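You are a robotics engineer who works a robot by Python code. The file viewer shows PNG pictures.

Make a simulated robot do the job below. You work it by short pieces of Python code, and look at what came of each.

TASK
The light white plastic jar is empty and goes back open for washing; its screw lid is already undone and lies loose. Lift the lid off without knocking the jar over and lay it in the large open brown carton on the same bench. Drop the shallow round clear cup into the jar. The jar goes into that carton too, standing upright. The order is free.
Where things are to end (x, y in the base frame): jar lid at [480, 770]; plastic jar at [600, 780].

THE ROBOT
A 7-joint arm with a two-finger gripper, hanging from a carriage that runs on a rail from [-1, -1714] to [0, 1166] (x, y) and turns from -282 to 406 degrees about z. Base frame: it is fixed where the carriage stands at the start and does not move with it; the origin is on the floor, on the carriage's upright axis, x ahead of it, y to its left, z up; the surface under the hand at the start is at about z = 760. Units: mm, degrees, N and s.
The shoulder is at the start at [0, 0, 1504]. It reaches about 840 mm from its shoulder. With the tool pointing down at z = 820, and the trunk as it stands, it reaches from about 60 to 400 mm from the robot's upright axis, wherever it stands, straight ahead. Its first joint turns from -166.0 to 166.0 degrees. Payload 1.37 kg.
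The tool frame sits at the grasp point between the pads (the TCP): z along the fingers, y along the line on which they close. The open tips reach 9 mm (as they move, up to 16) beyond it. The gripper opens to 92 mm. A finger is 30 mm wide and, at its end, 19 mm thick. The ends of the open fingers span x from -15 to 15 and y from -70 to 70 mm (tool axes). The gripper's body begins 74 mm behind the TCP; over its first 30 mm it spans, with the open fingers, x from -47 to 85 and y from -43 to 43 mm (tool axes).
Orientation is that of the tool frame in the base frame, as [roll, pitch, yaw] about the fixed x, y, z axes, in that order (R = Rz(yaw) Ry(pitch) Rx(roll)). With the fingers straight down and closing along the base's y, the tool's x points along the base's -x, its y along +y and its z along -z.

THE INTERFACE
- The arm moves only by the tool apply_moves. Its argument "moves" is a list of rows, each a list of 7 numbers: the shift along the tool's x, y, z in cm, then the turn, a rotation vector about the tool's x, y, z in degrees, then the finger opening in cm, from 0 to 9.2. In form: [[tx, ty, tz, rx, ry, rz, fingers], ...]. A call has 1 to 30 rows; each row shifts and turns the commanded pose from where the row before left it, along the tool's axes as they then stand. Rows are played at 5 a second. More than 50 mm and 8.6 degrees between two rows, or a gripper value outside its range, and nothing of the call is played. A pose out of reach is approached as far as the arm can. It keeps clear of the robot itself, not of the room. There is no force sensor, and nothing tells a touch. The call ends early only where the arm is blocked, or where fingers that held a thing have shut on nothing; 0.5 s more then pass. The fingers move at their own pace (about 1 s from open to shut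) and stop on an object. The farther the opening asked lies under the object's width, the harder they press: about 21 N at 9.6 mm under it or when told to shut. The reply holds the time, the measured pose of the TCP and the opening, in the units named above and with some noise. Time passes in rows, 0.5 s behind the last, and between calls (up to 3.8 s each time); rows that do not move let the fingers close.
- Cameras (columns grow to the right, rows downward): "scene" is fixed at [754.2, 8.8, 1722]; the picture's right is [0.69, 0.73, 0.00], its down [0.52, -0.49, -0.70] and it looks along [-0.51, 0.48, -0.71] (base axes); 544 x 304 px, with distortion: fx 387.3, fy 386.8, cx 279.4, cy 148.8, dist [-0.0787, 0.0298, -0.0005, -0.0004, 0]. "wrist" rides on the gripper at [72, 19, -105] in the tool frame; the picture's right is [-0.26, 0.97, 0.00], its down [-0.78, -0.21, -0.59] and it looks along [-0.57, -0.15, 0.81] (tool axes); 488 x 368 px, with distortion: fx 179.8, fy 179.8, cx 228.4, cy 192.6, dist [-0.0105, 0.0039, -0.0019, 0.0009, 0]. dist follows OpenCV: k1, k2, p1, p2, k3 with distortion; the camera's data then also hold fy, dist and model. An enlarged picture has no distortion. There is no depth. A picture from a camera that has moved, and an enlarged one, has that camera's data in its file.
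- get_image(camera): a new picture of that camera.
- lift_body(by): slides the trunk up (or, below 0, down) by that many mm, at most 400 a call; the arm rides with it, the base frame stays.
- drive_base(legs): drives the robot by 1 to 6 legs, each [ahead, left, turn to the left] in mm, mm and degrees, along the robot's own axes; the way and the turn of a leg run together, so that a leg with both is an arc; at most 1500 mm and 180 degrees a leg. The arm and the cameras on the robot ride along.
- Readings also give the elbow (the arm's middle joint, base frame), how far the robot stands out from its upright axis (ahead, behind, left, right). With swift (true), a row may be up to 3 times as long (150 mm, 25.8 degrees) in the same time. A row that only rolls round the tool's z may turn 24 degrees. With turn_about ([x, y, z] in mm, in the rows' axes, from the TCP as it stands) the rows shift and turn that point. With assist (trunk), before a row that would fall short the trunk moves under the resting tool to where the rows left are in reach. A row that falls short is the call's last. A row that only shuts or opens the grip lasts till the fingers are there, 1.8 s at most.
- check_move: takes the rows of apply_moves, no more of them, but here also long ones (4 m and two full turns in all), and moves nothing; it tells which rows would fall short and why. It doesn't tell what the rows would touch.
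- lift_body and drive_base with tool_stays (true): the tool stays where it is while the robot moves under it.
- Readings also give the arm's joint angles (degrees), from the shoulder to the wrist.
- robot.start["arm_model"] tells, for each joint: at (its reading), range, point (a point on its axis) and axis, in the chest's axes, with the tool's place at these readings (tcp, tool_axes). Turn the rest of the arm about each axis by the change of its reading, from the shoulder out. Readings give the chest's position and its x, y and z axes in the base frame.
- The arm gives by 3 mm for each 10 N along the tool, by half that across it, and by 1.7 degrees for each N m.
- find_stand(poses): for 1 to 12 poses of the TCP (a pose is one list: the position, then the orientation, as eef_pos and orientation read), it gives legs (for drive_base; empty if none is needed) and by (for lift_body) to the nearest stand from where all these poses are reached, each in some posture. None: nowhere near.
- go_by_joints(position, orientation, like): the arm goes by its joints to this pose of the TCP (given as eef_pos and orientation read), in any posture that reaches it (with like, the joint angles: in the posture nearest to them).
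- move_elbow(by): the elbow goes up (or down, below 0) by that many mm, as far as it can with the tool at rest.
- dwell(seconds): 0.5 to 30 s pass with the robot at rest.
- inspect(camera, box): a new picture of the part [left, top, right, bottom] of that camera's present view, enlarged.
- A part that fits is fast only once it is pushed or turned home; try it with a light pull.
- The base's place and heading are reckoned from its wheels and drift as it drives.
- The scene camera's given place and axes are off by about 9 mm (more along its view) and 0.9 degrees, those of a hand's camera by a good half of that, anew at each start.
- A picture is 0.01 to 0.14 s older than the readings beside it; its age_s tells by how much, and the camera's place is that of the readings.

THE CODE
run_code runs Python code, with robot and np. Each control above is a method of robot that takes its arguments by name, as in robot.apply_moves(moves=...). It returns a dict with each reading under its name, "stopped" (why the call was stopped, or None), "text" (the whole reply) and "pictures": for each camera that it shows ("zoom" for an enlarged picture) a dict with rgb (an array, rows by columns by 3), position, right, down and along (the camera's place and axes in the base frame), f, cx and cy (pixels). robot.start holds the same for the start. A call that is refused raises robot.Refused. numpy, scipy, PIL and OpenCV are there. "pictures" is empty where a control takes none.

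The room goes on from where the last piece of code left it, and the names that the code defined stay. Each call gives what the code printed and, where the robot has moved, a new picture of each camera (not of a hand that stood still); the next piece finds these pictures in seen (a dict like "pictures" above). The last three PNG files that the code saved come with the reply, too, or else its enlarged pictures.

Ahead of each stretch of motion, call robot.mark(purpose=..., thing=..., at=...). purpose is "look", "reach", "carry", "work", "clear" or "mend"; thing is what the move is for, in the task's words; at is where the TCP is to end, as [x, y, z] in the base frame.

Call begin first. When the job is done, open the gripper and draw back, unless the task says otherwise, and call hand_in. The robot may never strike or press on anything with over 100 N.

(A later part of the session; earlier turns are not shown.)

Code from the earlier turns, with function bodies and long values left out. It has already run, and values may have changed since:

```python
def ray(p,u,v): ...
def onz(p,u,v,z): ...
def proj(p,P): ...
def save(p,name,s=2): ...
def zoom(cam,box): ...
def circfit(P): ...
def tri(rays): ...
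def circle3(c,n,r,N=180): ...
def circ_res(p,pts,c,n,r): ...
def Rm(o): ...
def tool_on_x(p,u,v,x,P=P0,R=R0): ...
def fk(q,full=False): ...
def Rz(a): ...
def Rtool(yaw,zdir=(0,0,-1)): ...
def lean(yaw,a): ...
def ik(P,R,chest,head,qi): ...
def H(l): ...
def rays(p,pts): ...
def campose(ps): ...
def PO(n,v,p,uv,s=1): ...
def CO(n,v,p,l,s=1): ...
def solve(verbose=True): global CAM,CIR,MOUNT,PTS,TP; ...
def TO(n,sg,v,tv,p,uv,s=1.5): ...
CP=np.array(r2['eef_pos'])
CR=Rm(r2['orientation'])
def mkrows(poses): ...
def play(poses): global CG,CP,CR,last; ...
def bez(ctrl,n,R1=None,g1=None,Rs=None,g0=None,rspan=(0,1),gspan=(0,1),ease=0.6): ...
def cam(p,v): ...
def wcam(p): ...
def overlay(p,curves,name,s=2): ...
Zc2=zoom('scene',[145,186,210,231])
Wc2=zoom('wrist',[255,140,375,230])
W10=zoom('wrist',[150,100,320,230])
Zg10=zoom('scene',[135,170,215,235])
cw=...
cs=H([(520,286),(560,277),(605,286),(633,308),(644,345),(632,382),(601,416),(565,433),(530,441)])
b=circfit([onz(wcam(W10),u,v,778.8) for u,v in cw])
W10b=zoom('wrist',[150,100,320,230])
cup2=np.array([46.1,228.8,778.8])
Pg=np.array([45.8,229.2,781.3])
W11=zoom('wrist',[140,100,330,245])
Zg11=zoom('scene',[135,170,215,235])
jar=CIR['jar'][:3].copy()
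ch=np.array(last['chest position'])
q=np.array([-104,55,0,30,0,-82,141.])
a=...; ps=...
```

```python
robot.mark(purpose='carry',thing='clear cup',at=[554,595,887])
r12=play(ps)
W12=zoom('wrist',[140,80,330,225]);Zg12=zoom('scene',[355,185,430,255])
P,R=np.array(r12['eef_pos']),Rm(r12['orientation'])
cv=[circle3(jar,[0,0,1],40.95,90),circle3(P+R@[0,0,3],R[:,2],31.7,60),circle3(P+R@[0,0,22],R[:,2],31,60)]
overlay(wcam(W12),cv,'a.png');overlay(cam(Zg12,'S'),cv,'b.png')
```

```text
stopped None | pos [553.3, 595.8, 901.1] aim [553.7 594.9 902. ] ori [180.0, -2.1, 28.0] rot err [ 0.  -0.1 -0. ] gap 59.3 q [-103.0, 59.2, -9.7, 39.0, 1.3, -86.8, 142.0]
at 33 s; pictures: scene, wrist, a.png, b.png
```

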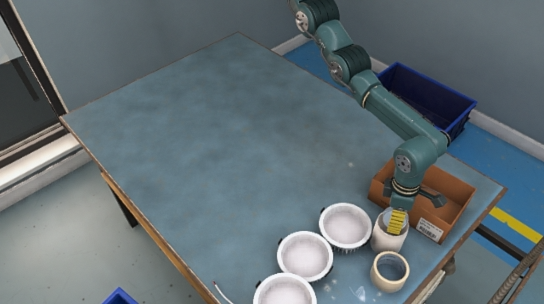

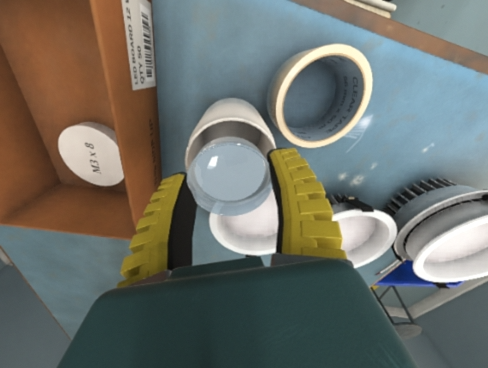

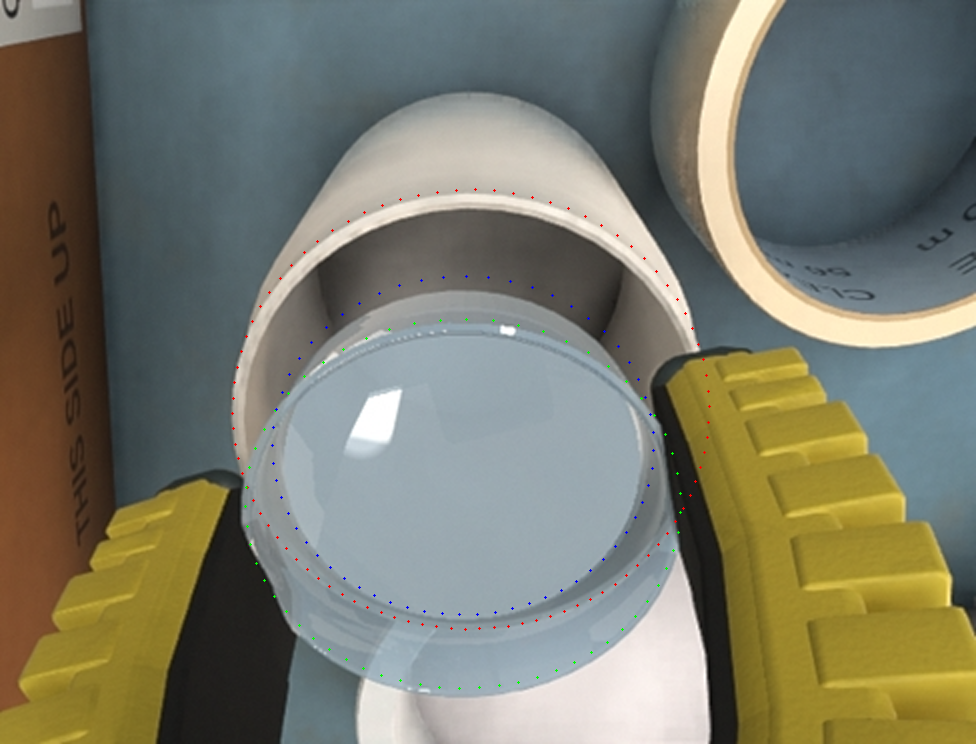

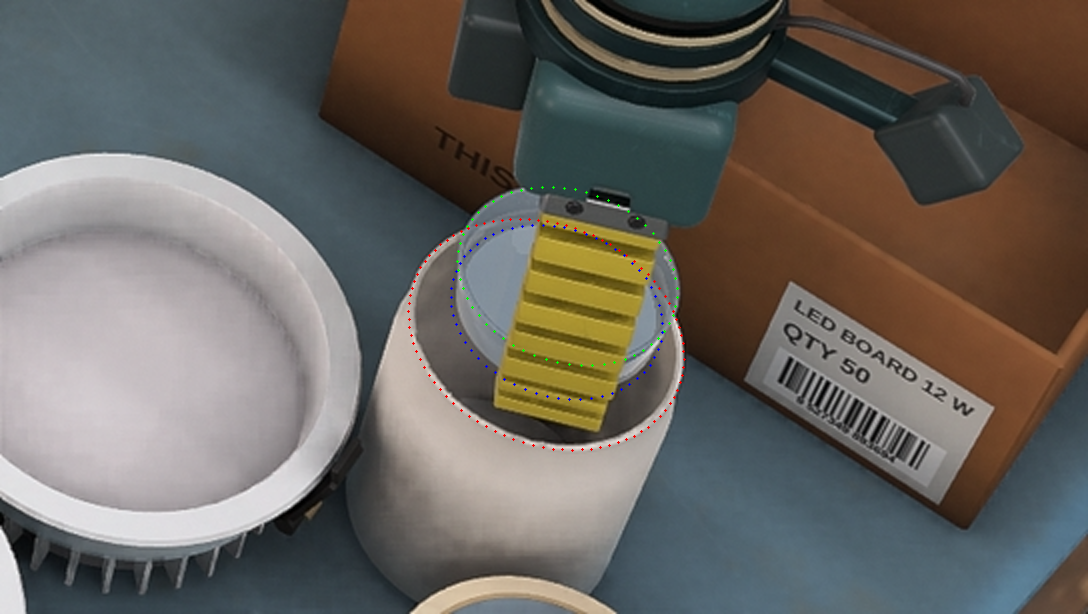

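```python
Pd=np.array([553.4,594.3,888.3])
r13=play(bez([CP,Pd],3)+[(Pd,CR,5.6),(Pd,CR,9.2)])
W13=zoom('wrist',[130,80,340,240]);Zg13=zoom('scene',[355,185,430,255])
cv=[circle3(jar,[0,0,1],40.95,90)]
overlay(wcam(W13),cv,'a.png');overlay(cam(Zg13,'S'),cv,'b.png')
```

```text
stopped None | pos [553.3, 595.7, 887.7] aim [553.4 594.3 888.3] ori [180.0, -2.1, 28.0] rot err [ 0.  -0.1 -0. ] gap 91.8 q [-102.9, 61.0, -11.1, 34.8, 1.3, -83.0, 141.8]
at 34 s; pictures: scene, wrist, a.png, b.png
```

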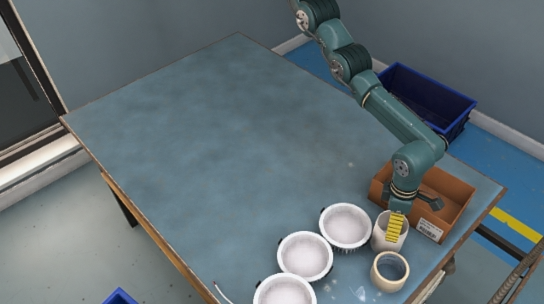

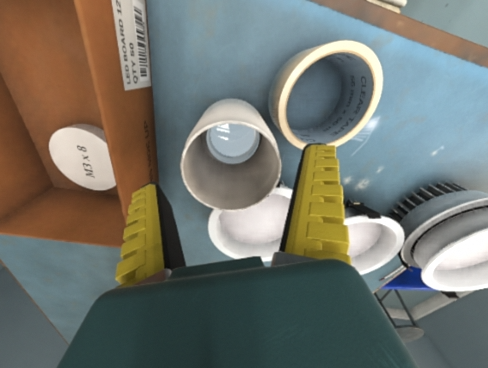

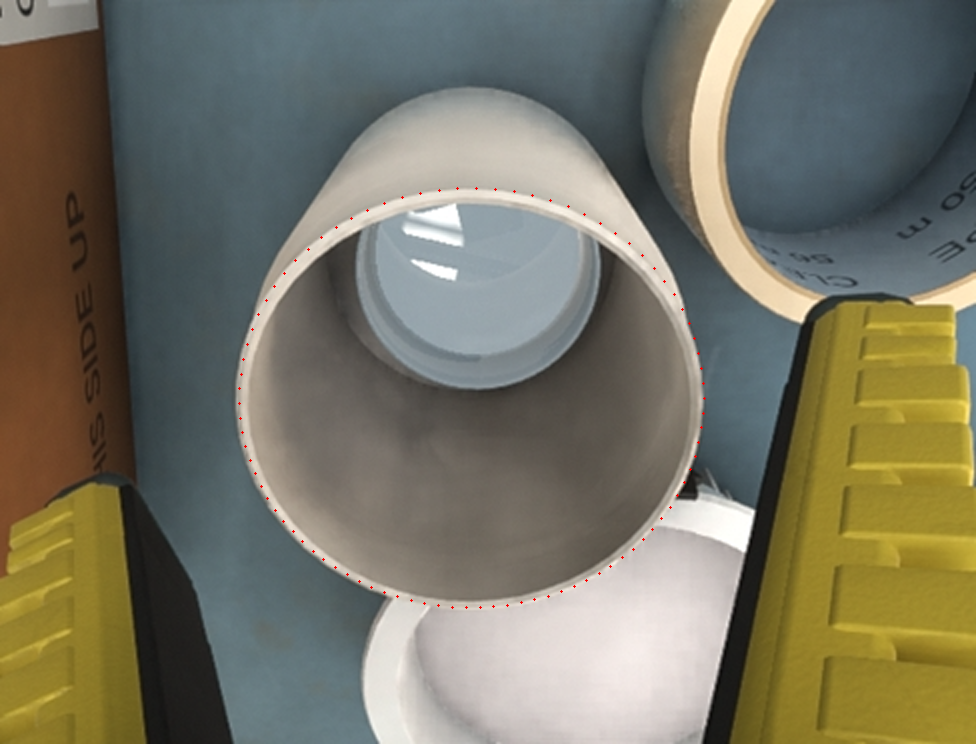

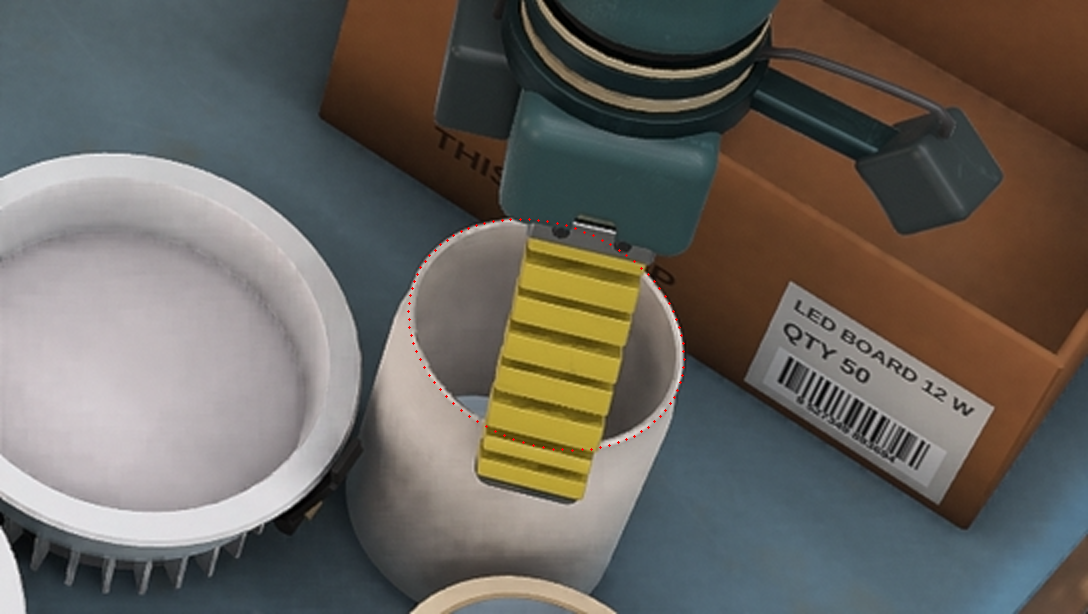

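```python
robot.mark(purpose='reach',thing='plastic jar',at=[554,595,856])
Rj=lean(28,14);Pj=np.array([553.7,594.6,856])
ps=bez([CP,Pj],6,Rj,rspan=(0,.7))+[(Pj,Rj,9.2),(Pj,Rj,7.3)]
print(robot.check_move(moves=mkrows(ps+[(np.array([554,595,985.]),Rj,7.3),(np.array([600,781,985.]),Rj,7.3),(np.array([600,781,860.]),Rj,7.3)]))['text'])
r14=play(ps)
W14=zoom('wrist',[120,80,360,270]);Zg14=zoom('scene',[355,195,430,260])
overlay(wcam(W14),cv,'a.png');overlay(cam(Zg14,'S'),cv,'b.png')
```

```text
every row is in reach
stopped None | pos [553.4, 595.9, 854.8] aim [553.7 594.6 856. ] ori [-180.0, -14.0, 28.0] rot err [0. 0. 0.] gap 82.1 q [-99.9, 48.3, -8.7, 49.4, 9.4, -78.5, 137.8]
at 36 s; pictures: scene, wrist, a.png, b.png
```

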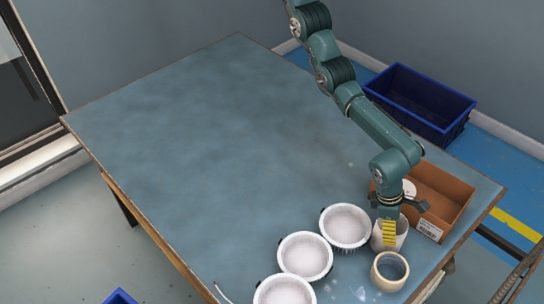

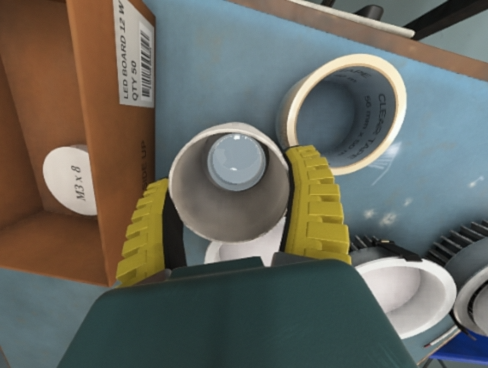

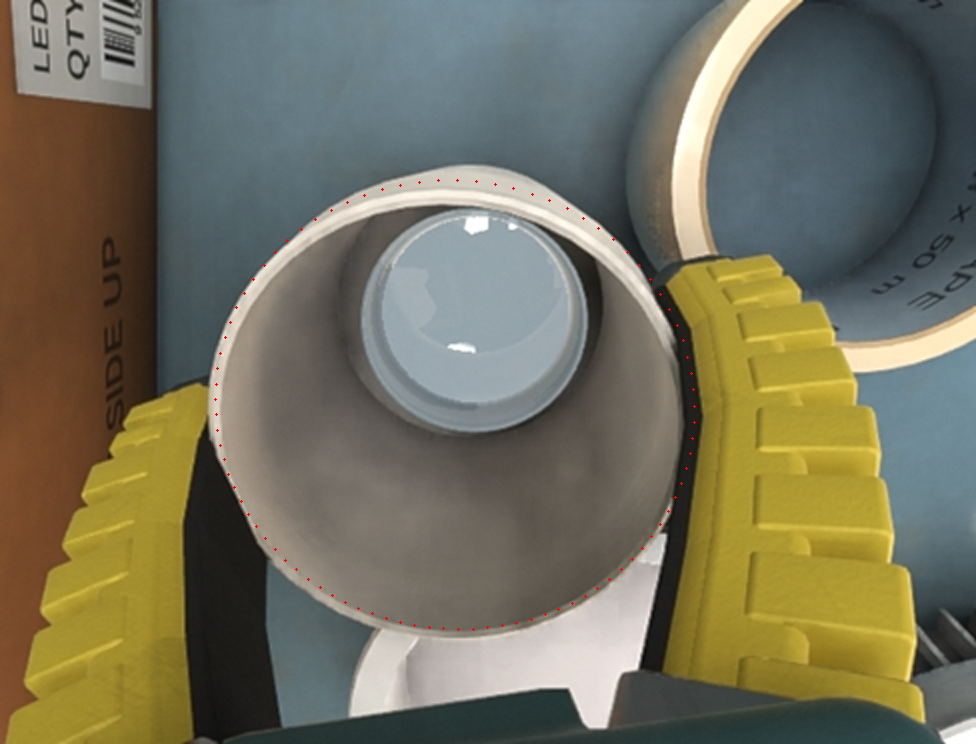

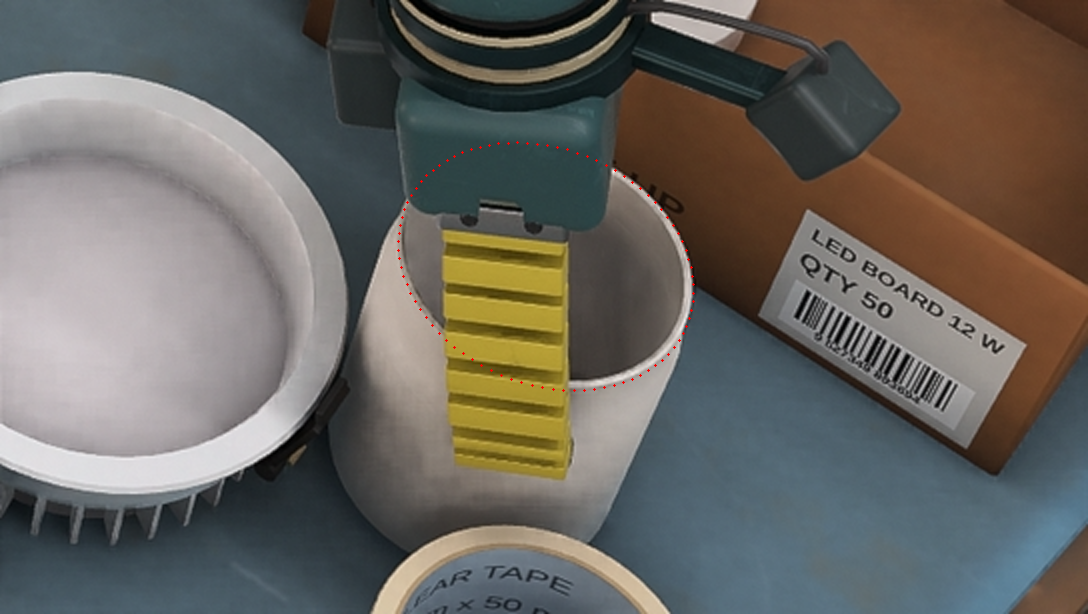

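```python
robot.mark(purpose='carry',thing='plastic jar',at=[600,780,861])
a=CP.copy();T=np.array([600,780.5])
ps=bez([a,[a[0],a[1],960],[a[0],a[1],1010],[a[0]+3,a[1]+10,1010],[T[0]-3,T[1]-10,1005],[*T,1010],[*T,965],[*T,880]],19,ease=.7)
pp=np.array([p[0] for p in ps]);print(pp)
cross=pp[(pp[:,1]>640)&(pp[:,1]<755),2].min();ck=robot.check_move(moves=mkrows(ps))['text'];print(cross,ck)
if cross>972 and 'every row' in ck:
    r15=play(ps)
    W15=zoom('wrist',[120,80,360,270]);Zg15=zoom('scene',[400,155,490,250])
    P=np.array(r15['eef_pos']);d=P-np.array(r14['eef_pos'])
    cv=[circle3(jar+d,[0,0,1],40.95,90),circle3(np.r_[jar[:2],763]+d,[0,0,1],42.9,90)]
    overlay(wcam(W15),cv,'a.png');overlay(cam(Zg15,'S'),cv,'b.png')
```

```text
[[ 553.7  594.6  864.1]
 [ 553.7  594.6  876. ]
 [ 553.7  594.7  891.5]
 [ 553.8  595.   910.3]
 [ 554.1  596.3  932. ]
 [ 555.2  600.6  955.9]
 [ 558.4  613.   978.6]
 [ 564.   635.9  993.2]
 [ 570.8  663.1  999.6]
 [ 577.8  691.4 1001.2]
 [ 584.7  719.3  999. ]
 [ 591.2  745.5  992.2]
 [ 596.4  766.4  977.5]
 [ 599.   776.6  955.8]
 [ 599.8  779.6  934.2]
 [ 600.   780.3  915.5]
 [ 600.   780.5  900. ]
 [ 600.   780.5  888.1]
 [ 600.   780.5  880. ]]
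992.162647578759 every row is in reach
stopped None | pos [599.7, 782.2, 878.9] aim [600.  780.5 880. ] ori [-180.0, -14.0, 28.0] rot err [0. 0. 0.] gap 82.1 q [-120.0, 51.5, -6.3, 43.9, 5.1, -76.0, 158.2]
at 41 s; pictures: scene, wrist, a.png, b.png
```

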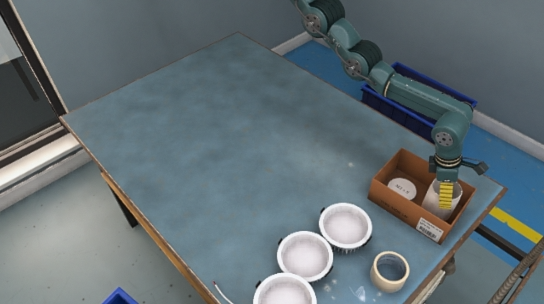

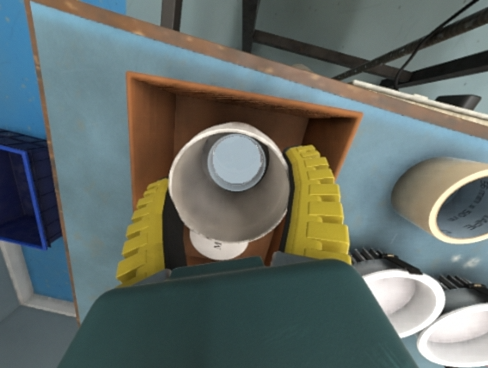

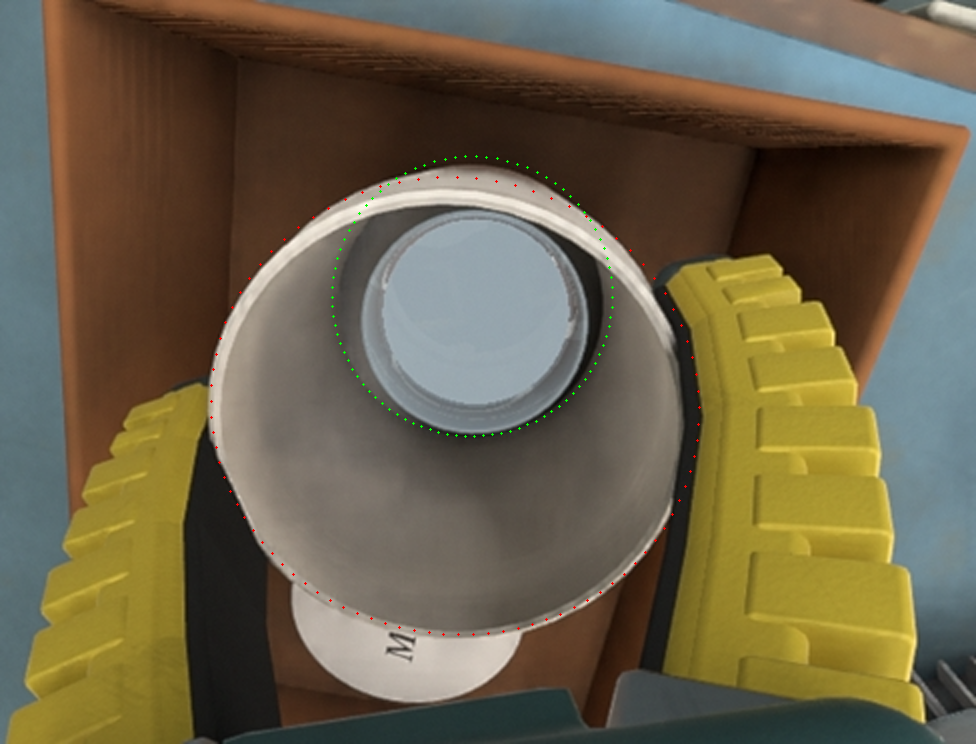

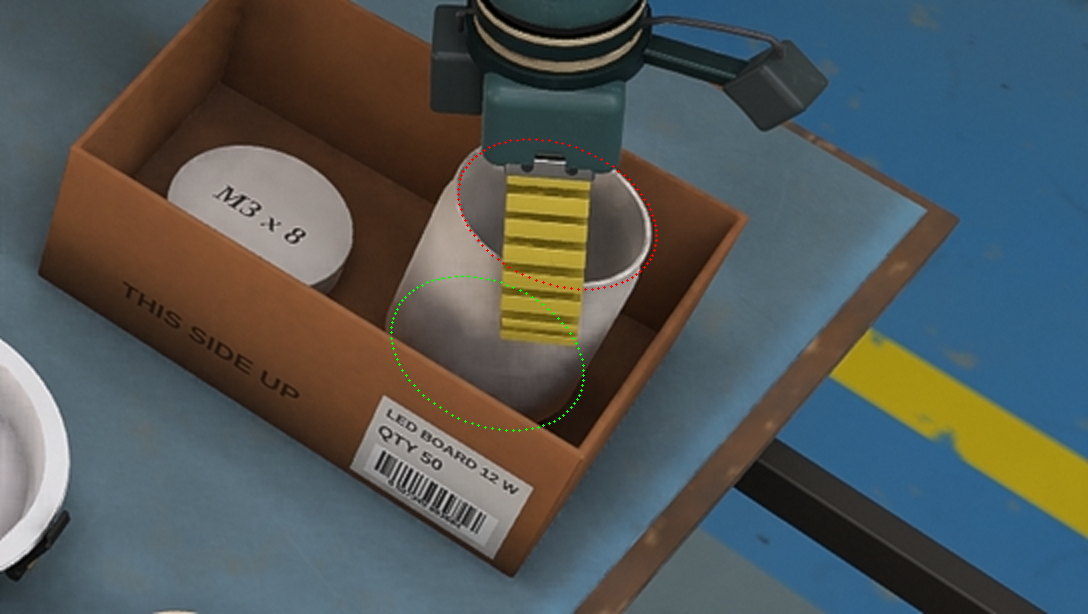

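```python
Pp=np.array([600,780,860.2])
r16=play(bez([CP,Pp],4)+[(Pp,CR,7.3),(Pp,CR,9.2)])
W16=zoom('wrist',[110,70,370,280]);Zg16=zoom('scene',[400,155,490,250])
cv=[circle3([600,781,874.2],[0,0,1],40.95,90)]
overlay(wcam(W16),cv,'a.png');overlay(cam(Zg16,'S'),cv,'b.png')
```

```text
stopped None | pos [599.7, 780.9, 861.1] aim [600.  780.  860.2] ori [-180.0, -14.0, 28.1] rot err [0.  0.  0.1] gap 91.9 q [-119.9, 54.6, -8.7, 37.8, 5.3, -70.6, 157.7]
at 42 s; pictures: scene, wrist, a.png, b.png
```

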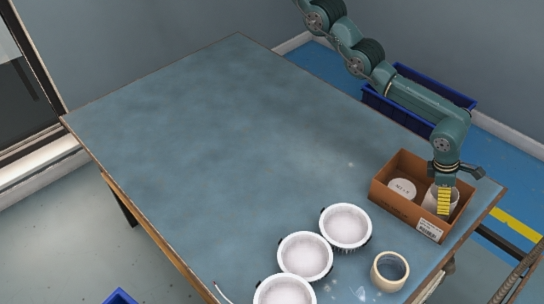

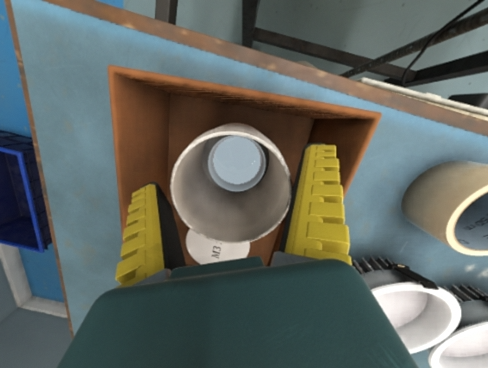

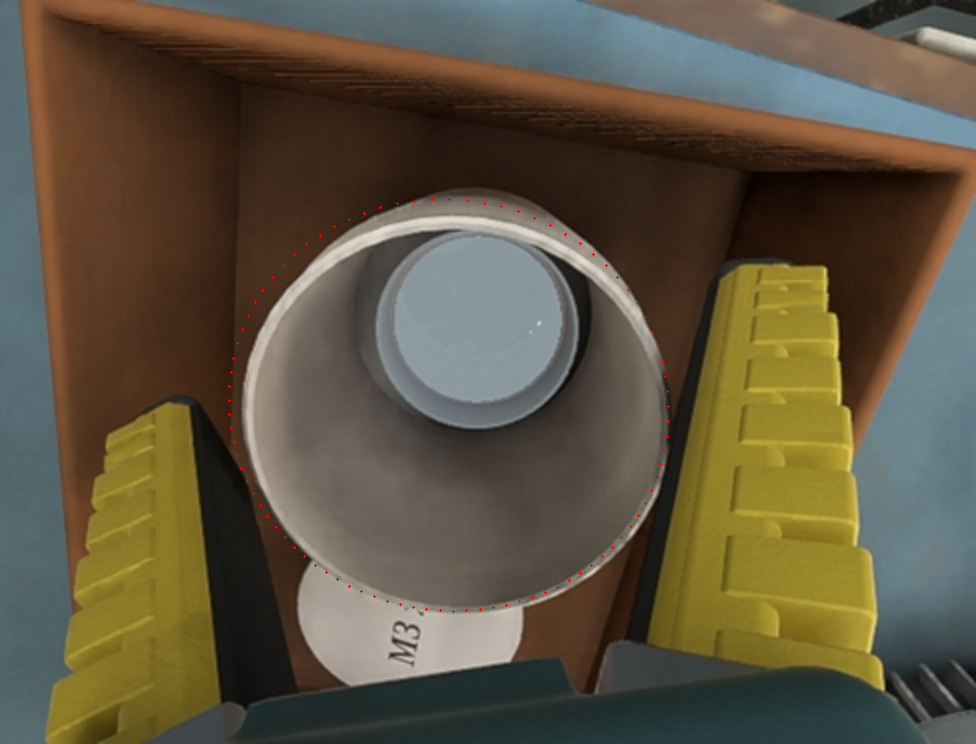

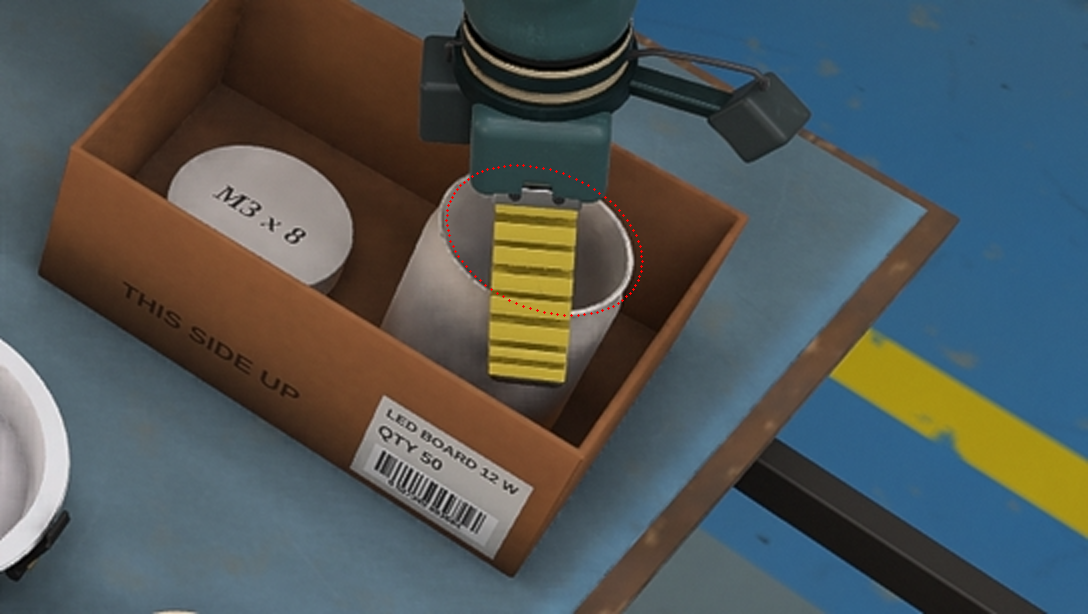

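```python
Pe=CP+np.array([-45,-20,150])
robot.mark(purpose='clear',thing='plastic jar',at=[float(x) for x in Pe])
r17=play(bez([CP,CP-CR[:,2]*70,Pe],7))
W17=zoom('wrist',[120,70,340,240]);Zg17=zoom('scene',[340,135,490,304])
cv=[circle3([600,780,874],[0,0,1],40.95,60),circle3([480,770,784.5],[0,0,1],44.4,60),[PTS[k] for k in('boxNL','boxTL','boxTR')],circle3(CIR['dl1'][:3],[0,0,1],72.6,60),circle3(CIR['dl2'][:3],[0,0,1],72.6,60)]
overlay(wcam(W17),cv[:3],'a.png');overlay(cam(Zg17,'S'),cv,'b.png')
```

```text
stopped None | pos [553.6, 760.2, 1010.5] aim [ 555.   760.  1010.2] ori [179.9, -14.1, 28.0] rot err [-0.  -0.1 -0. ] gap 91.9 q [-118.3, 36.1, 10.8, 73.1, 5.5, -106.9, 159.5]
at 44 s; pictures: scene, wrist, a.png, b.png
```

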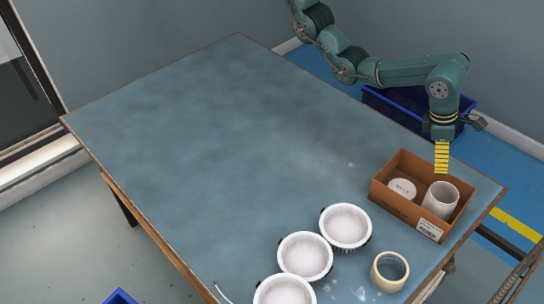

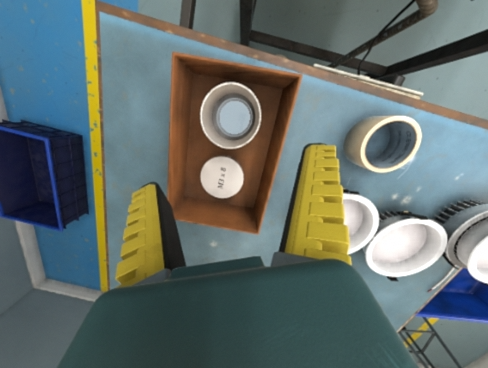

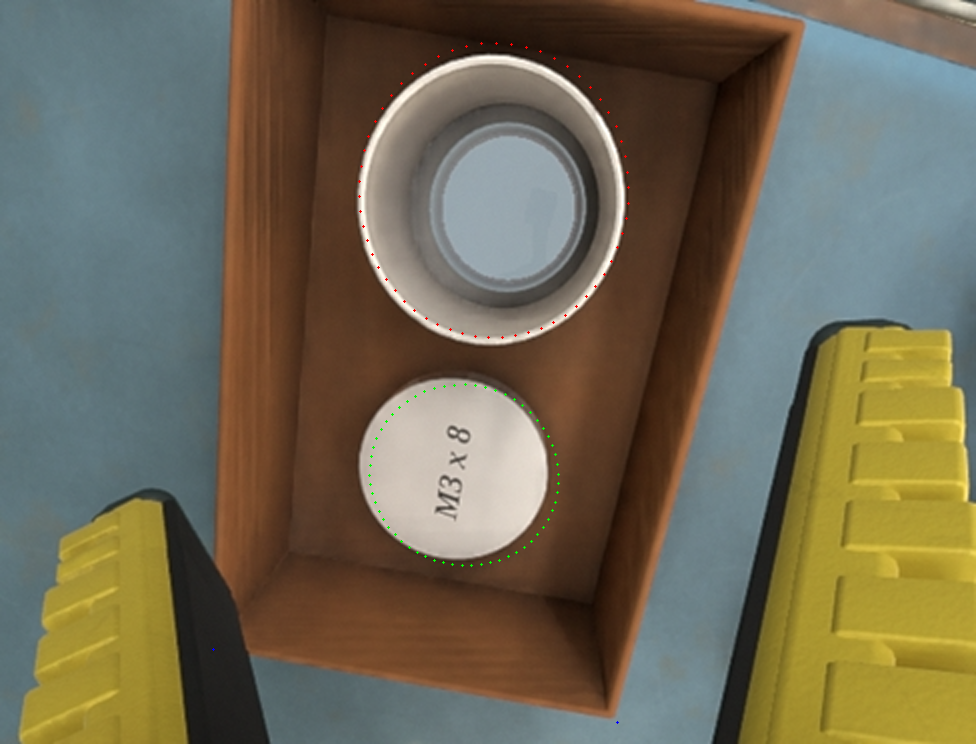

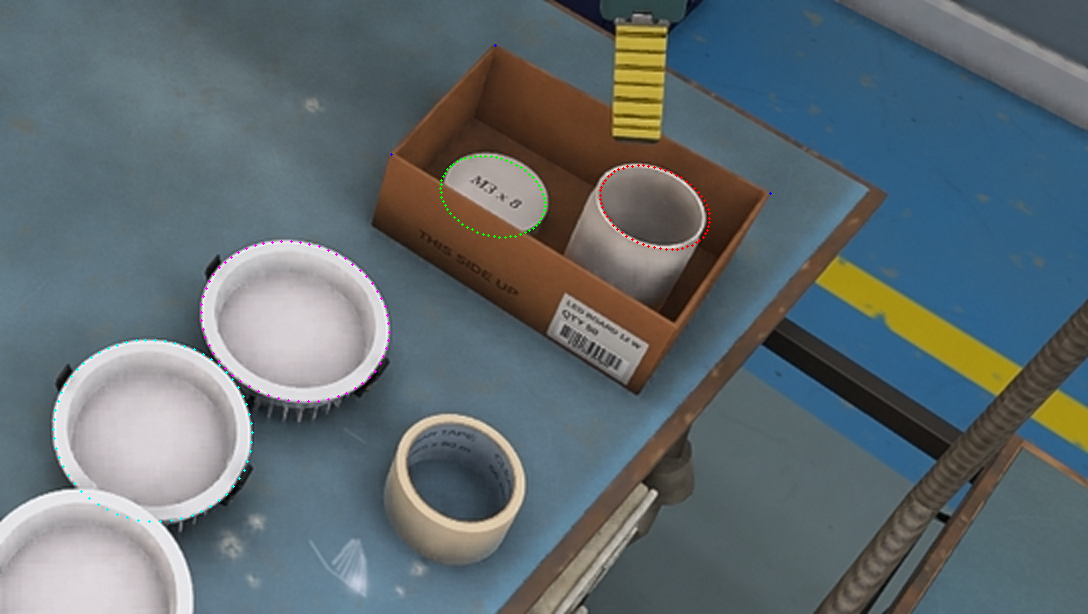

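Request:
hand_in()

```text
Handed in.
```

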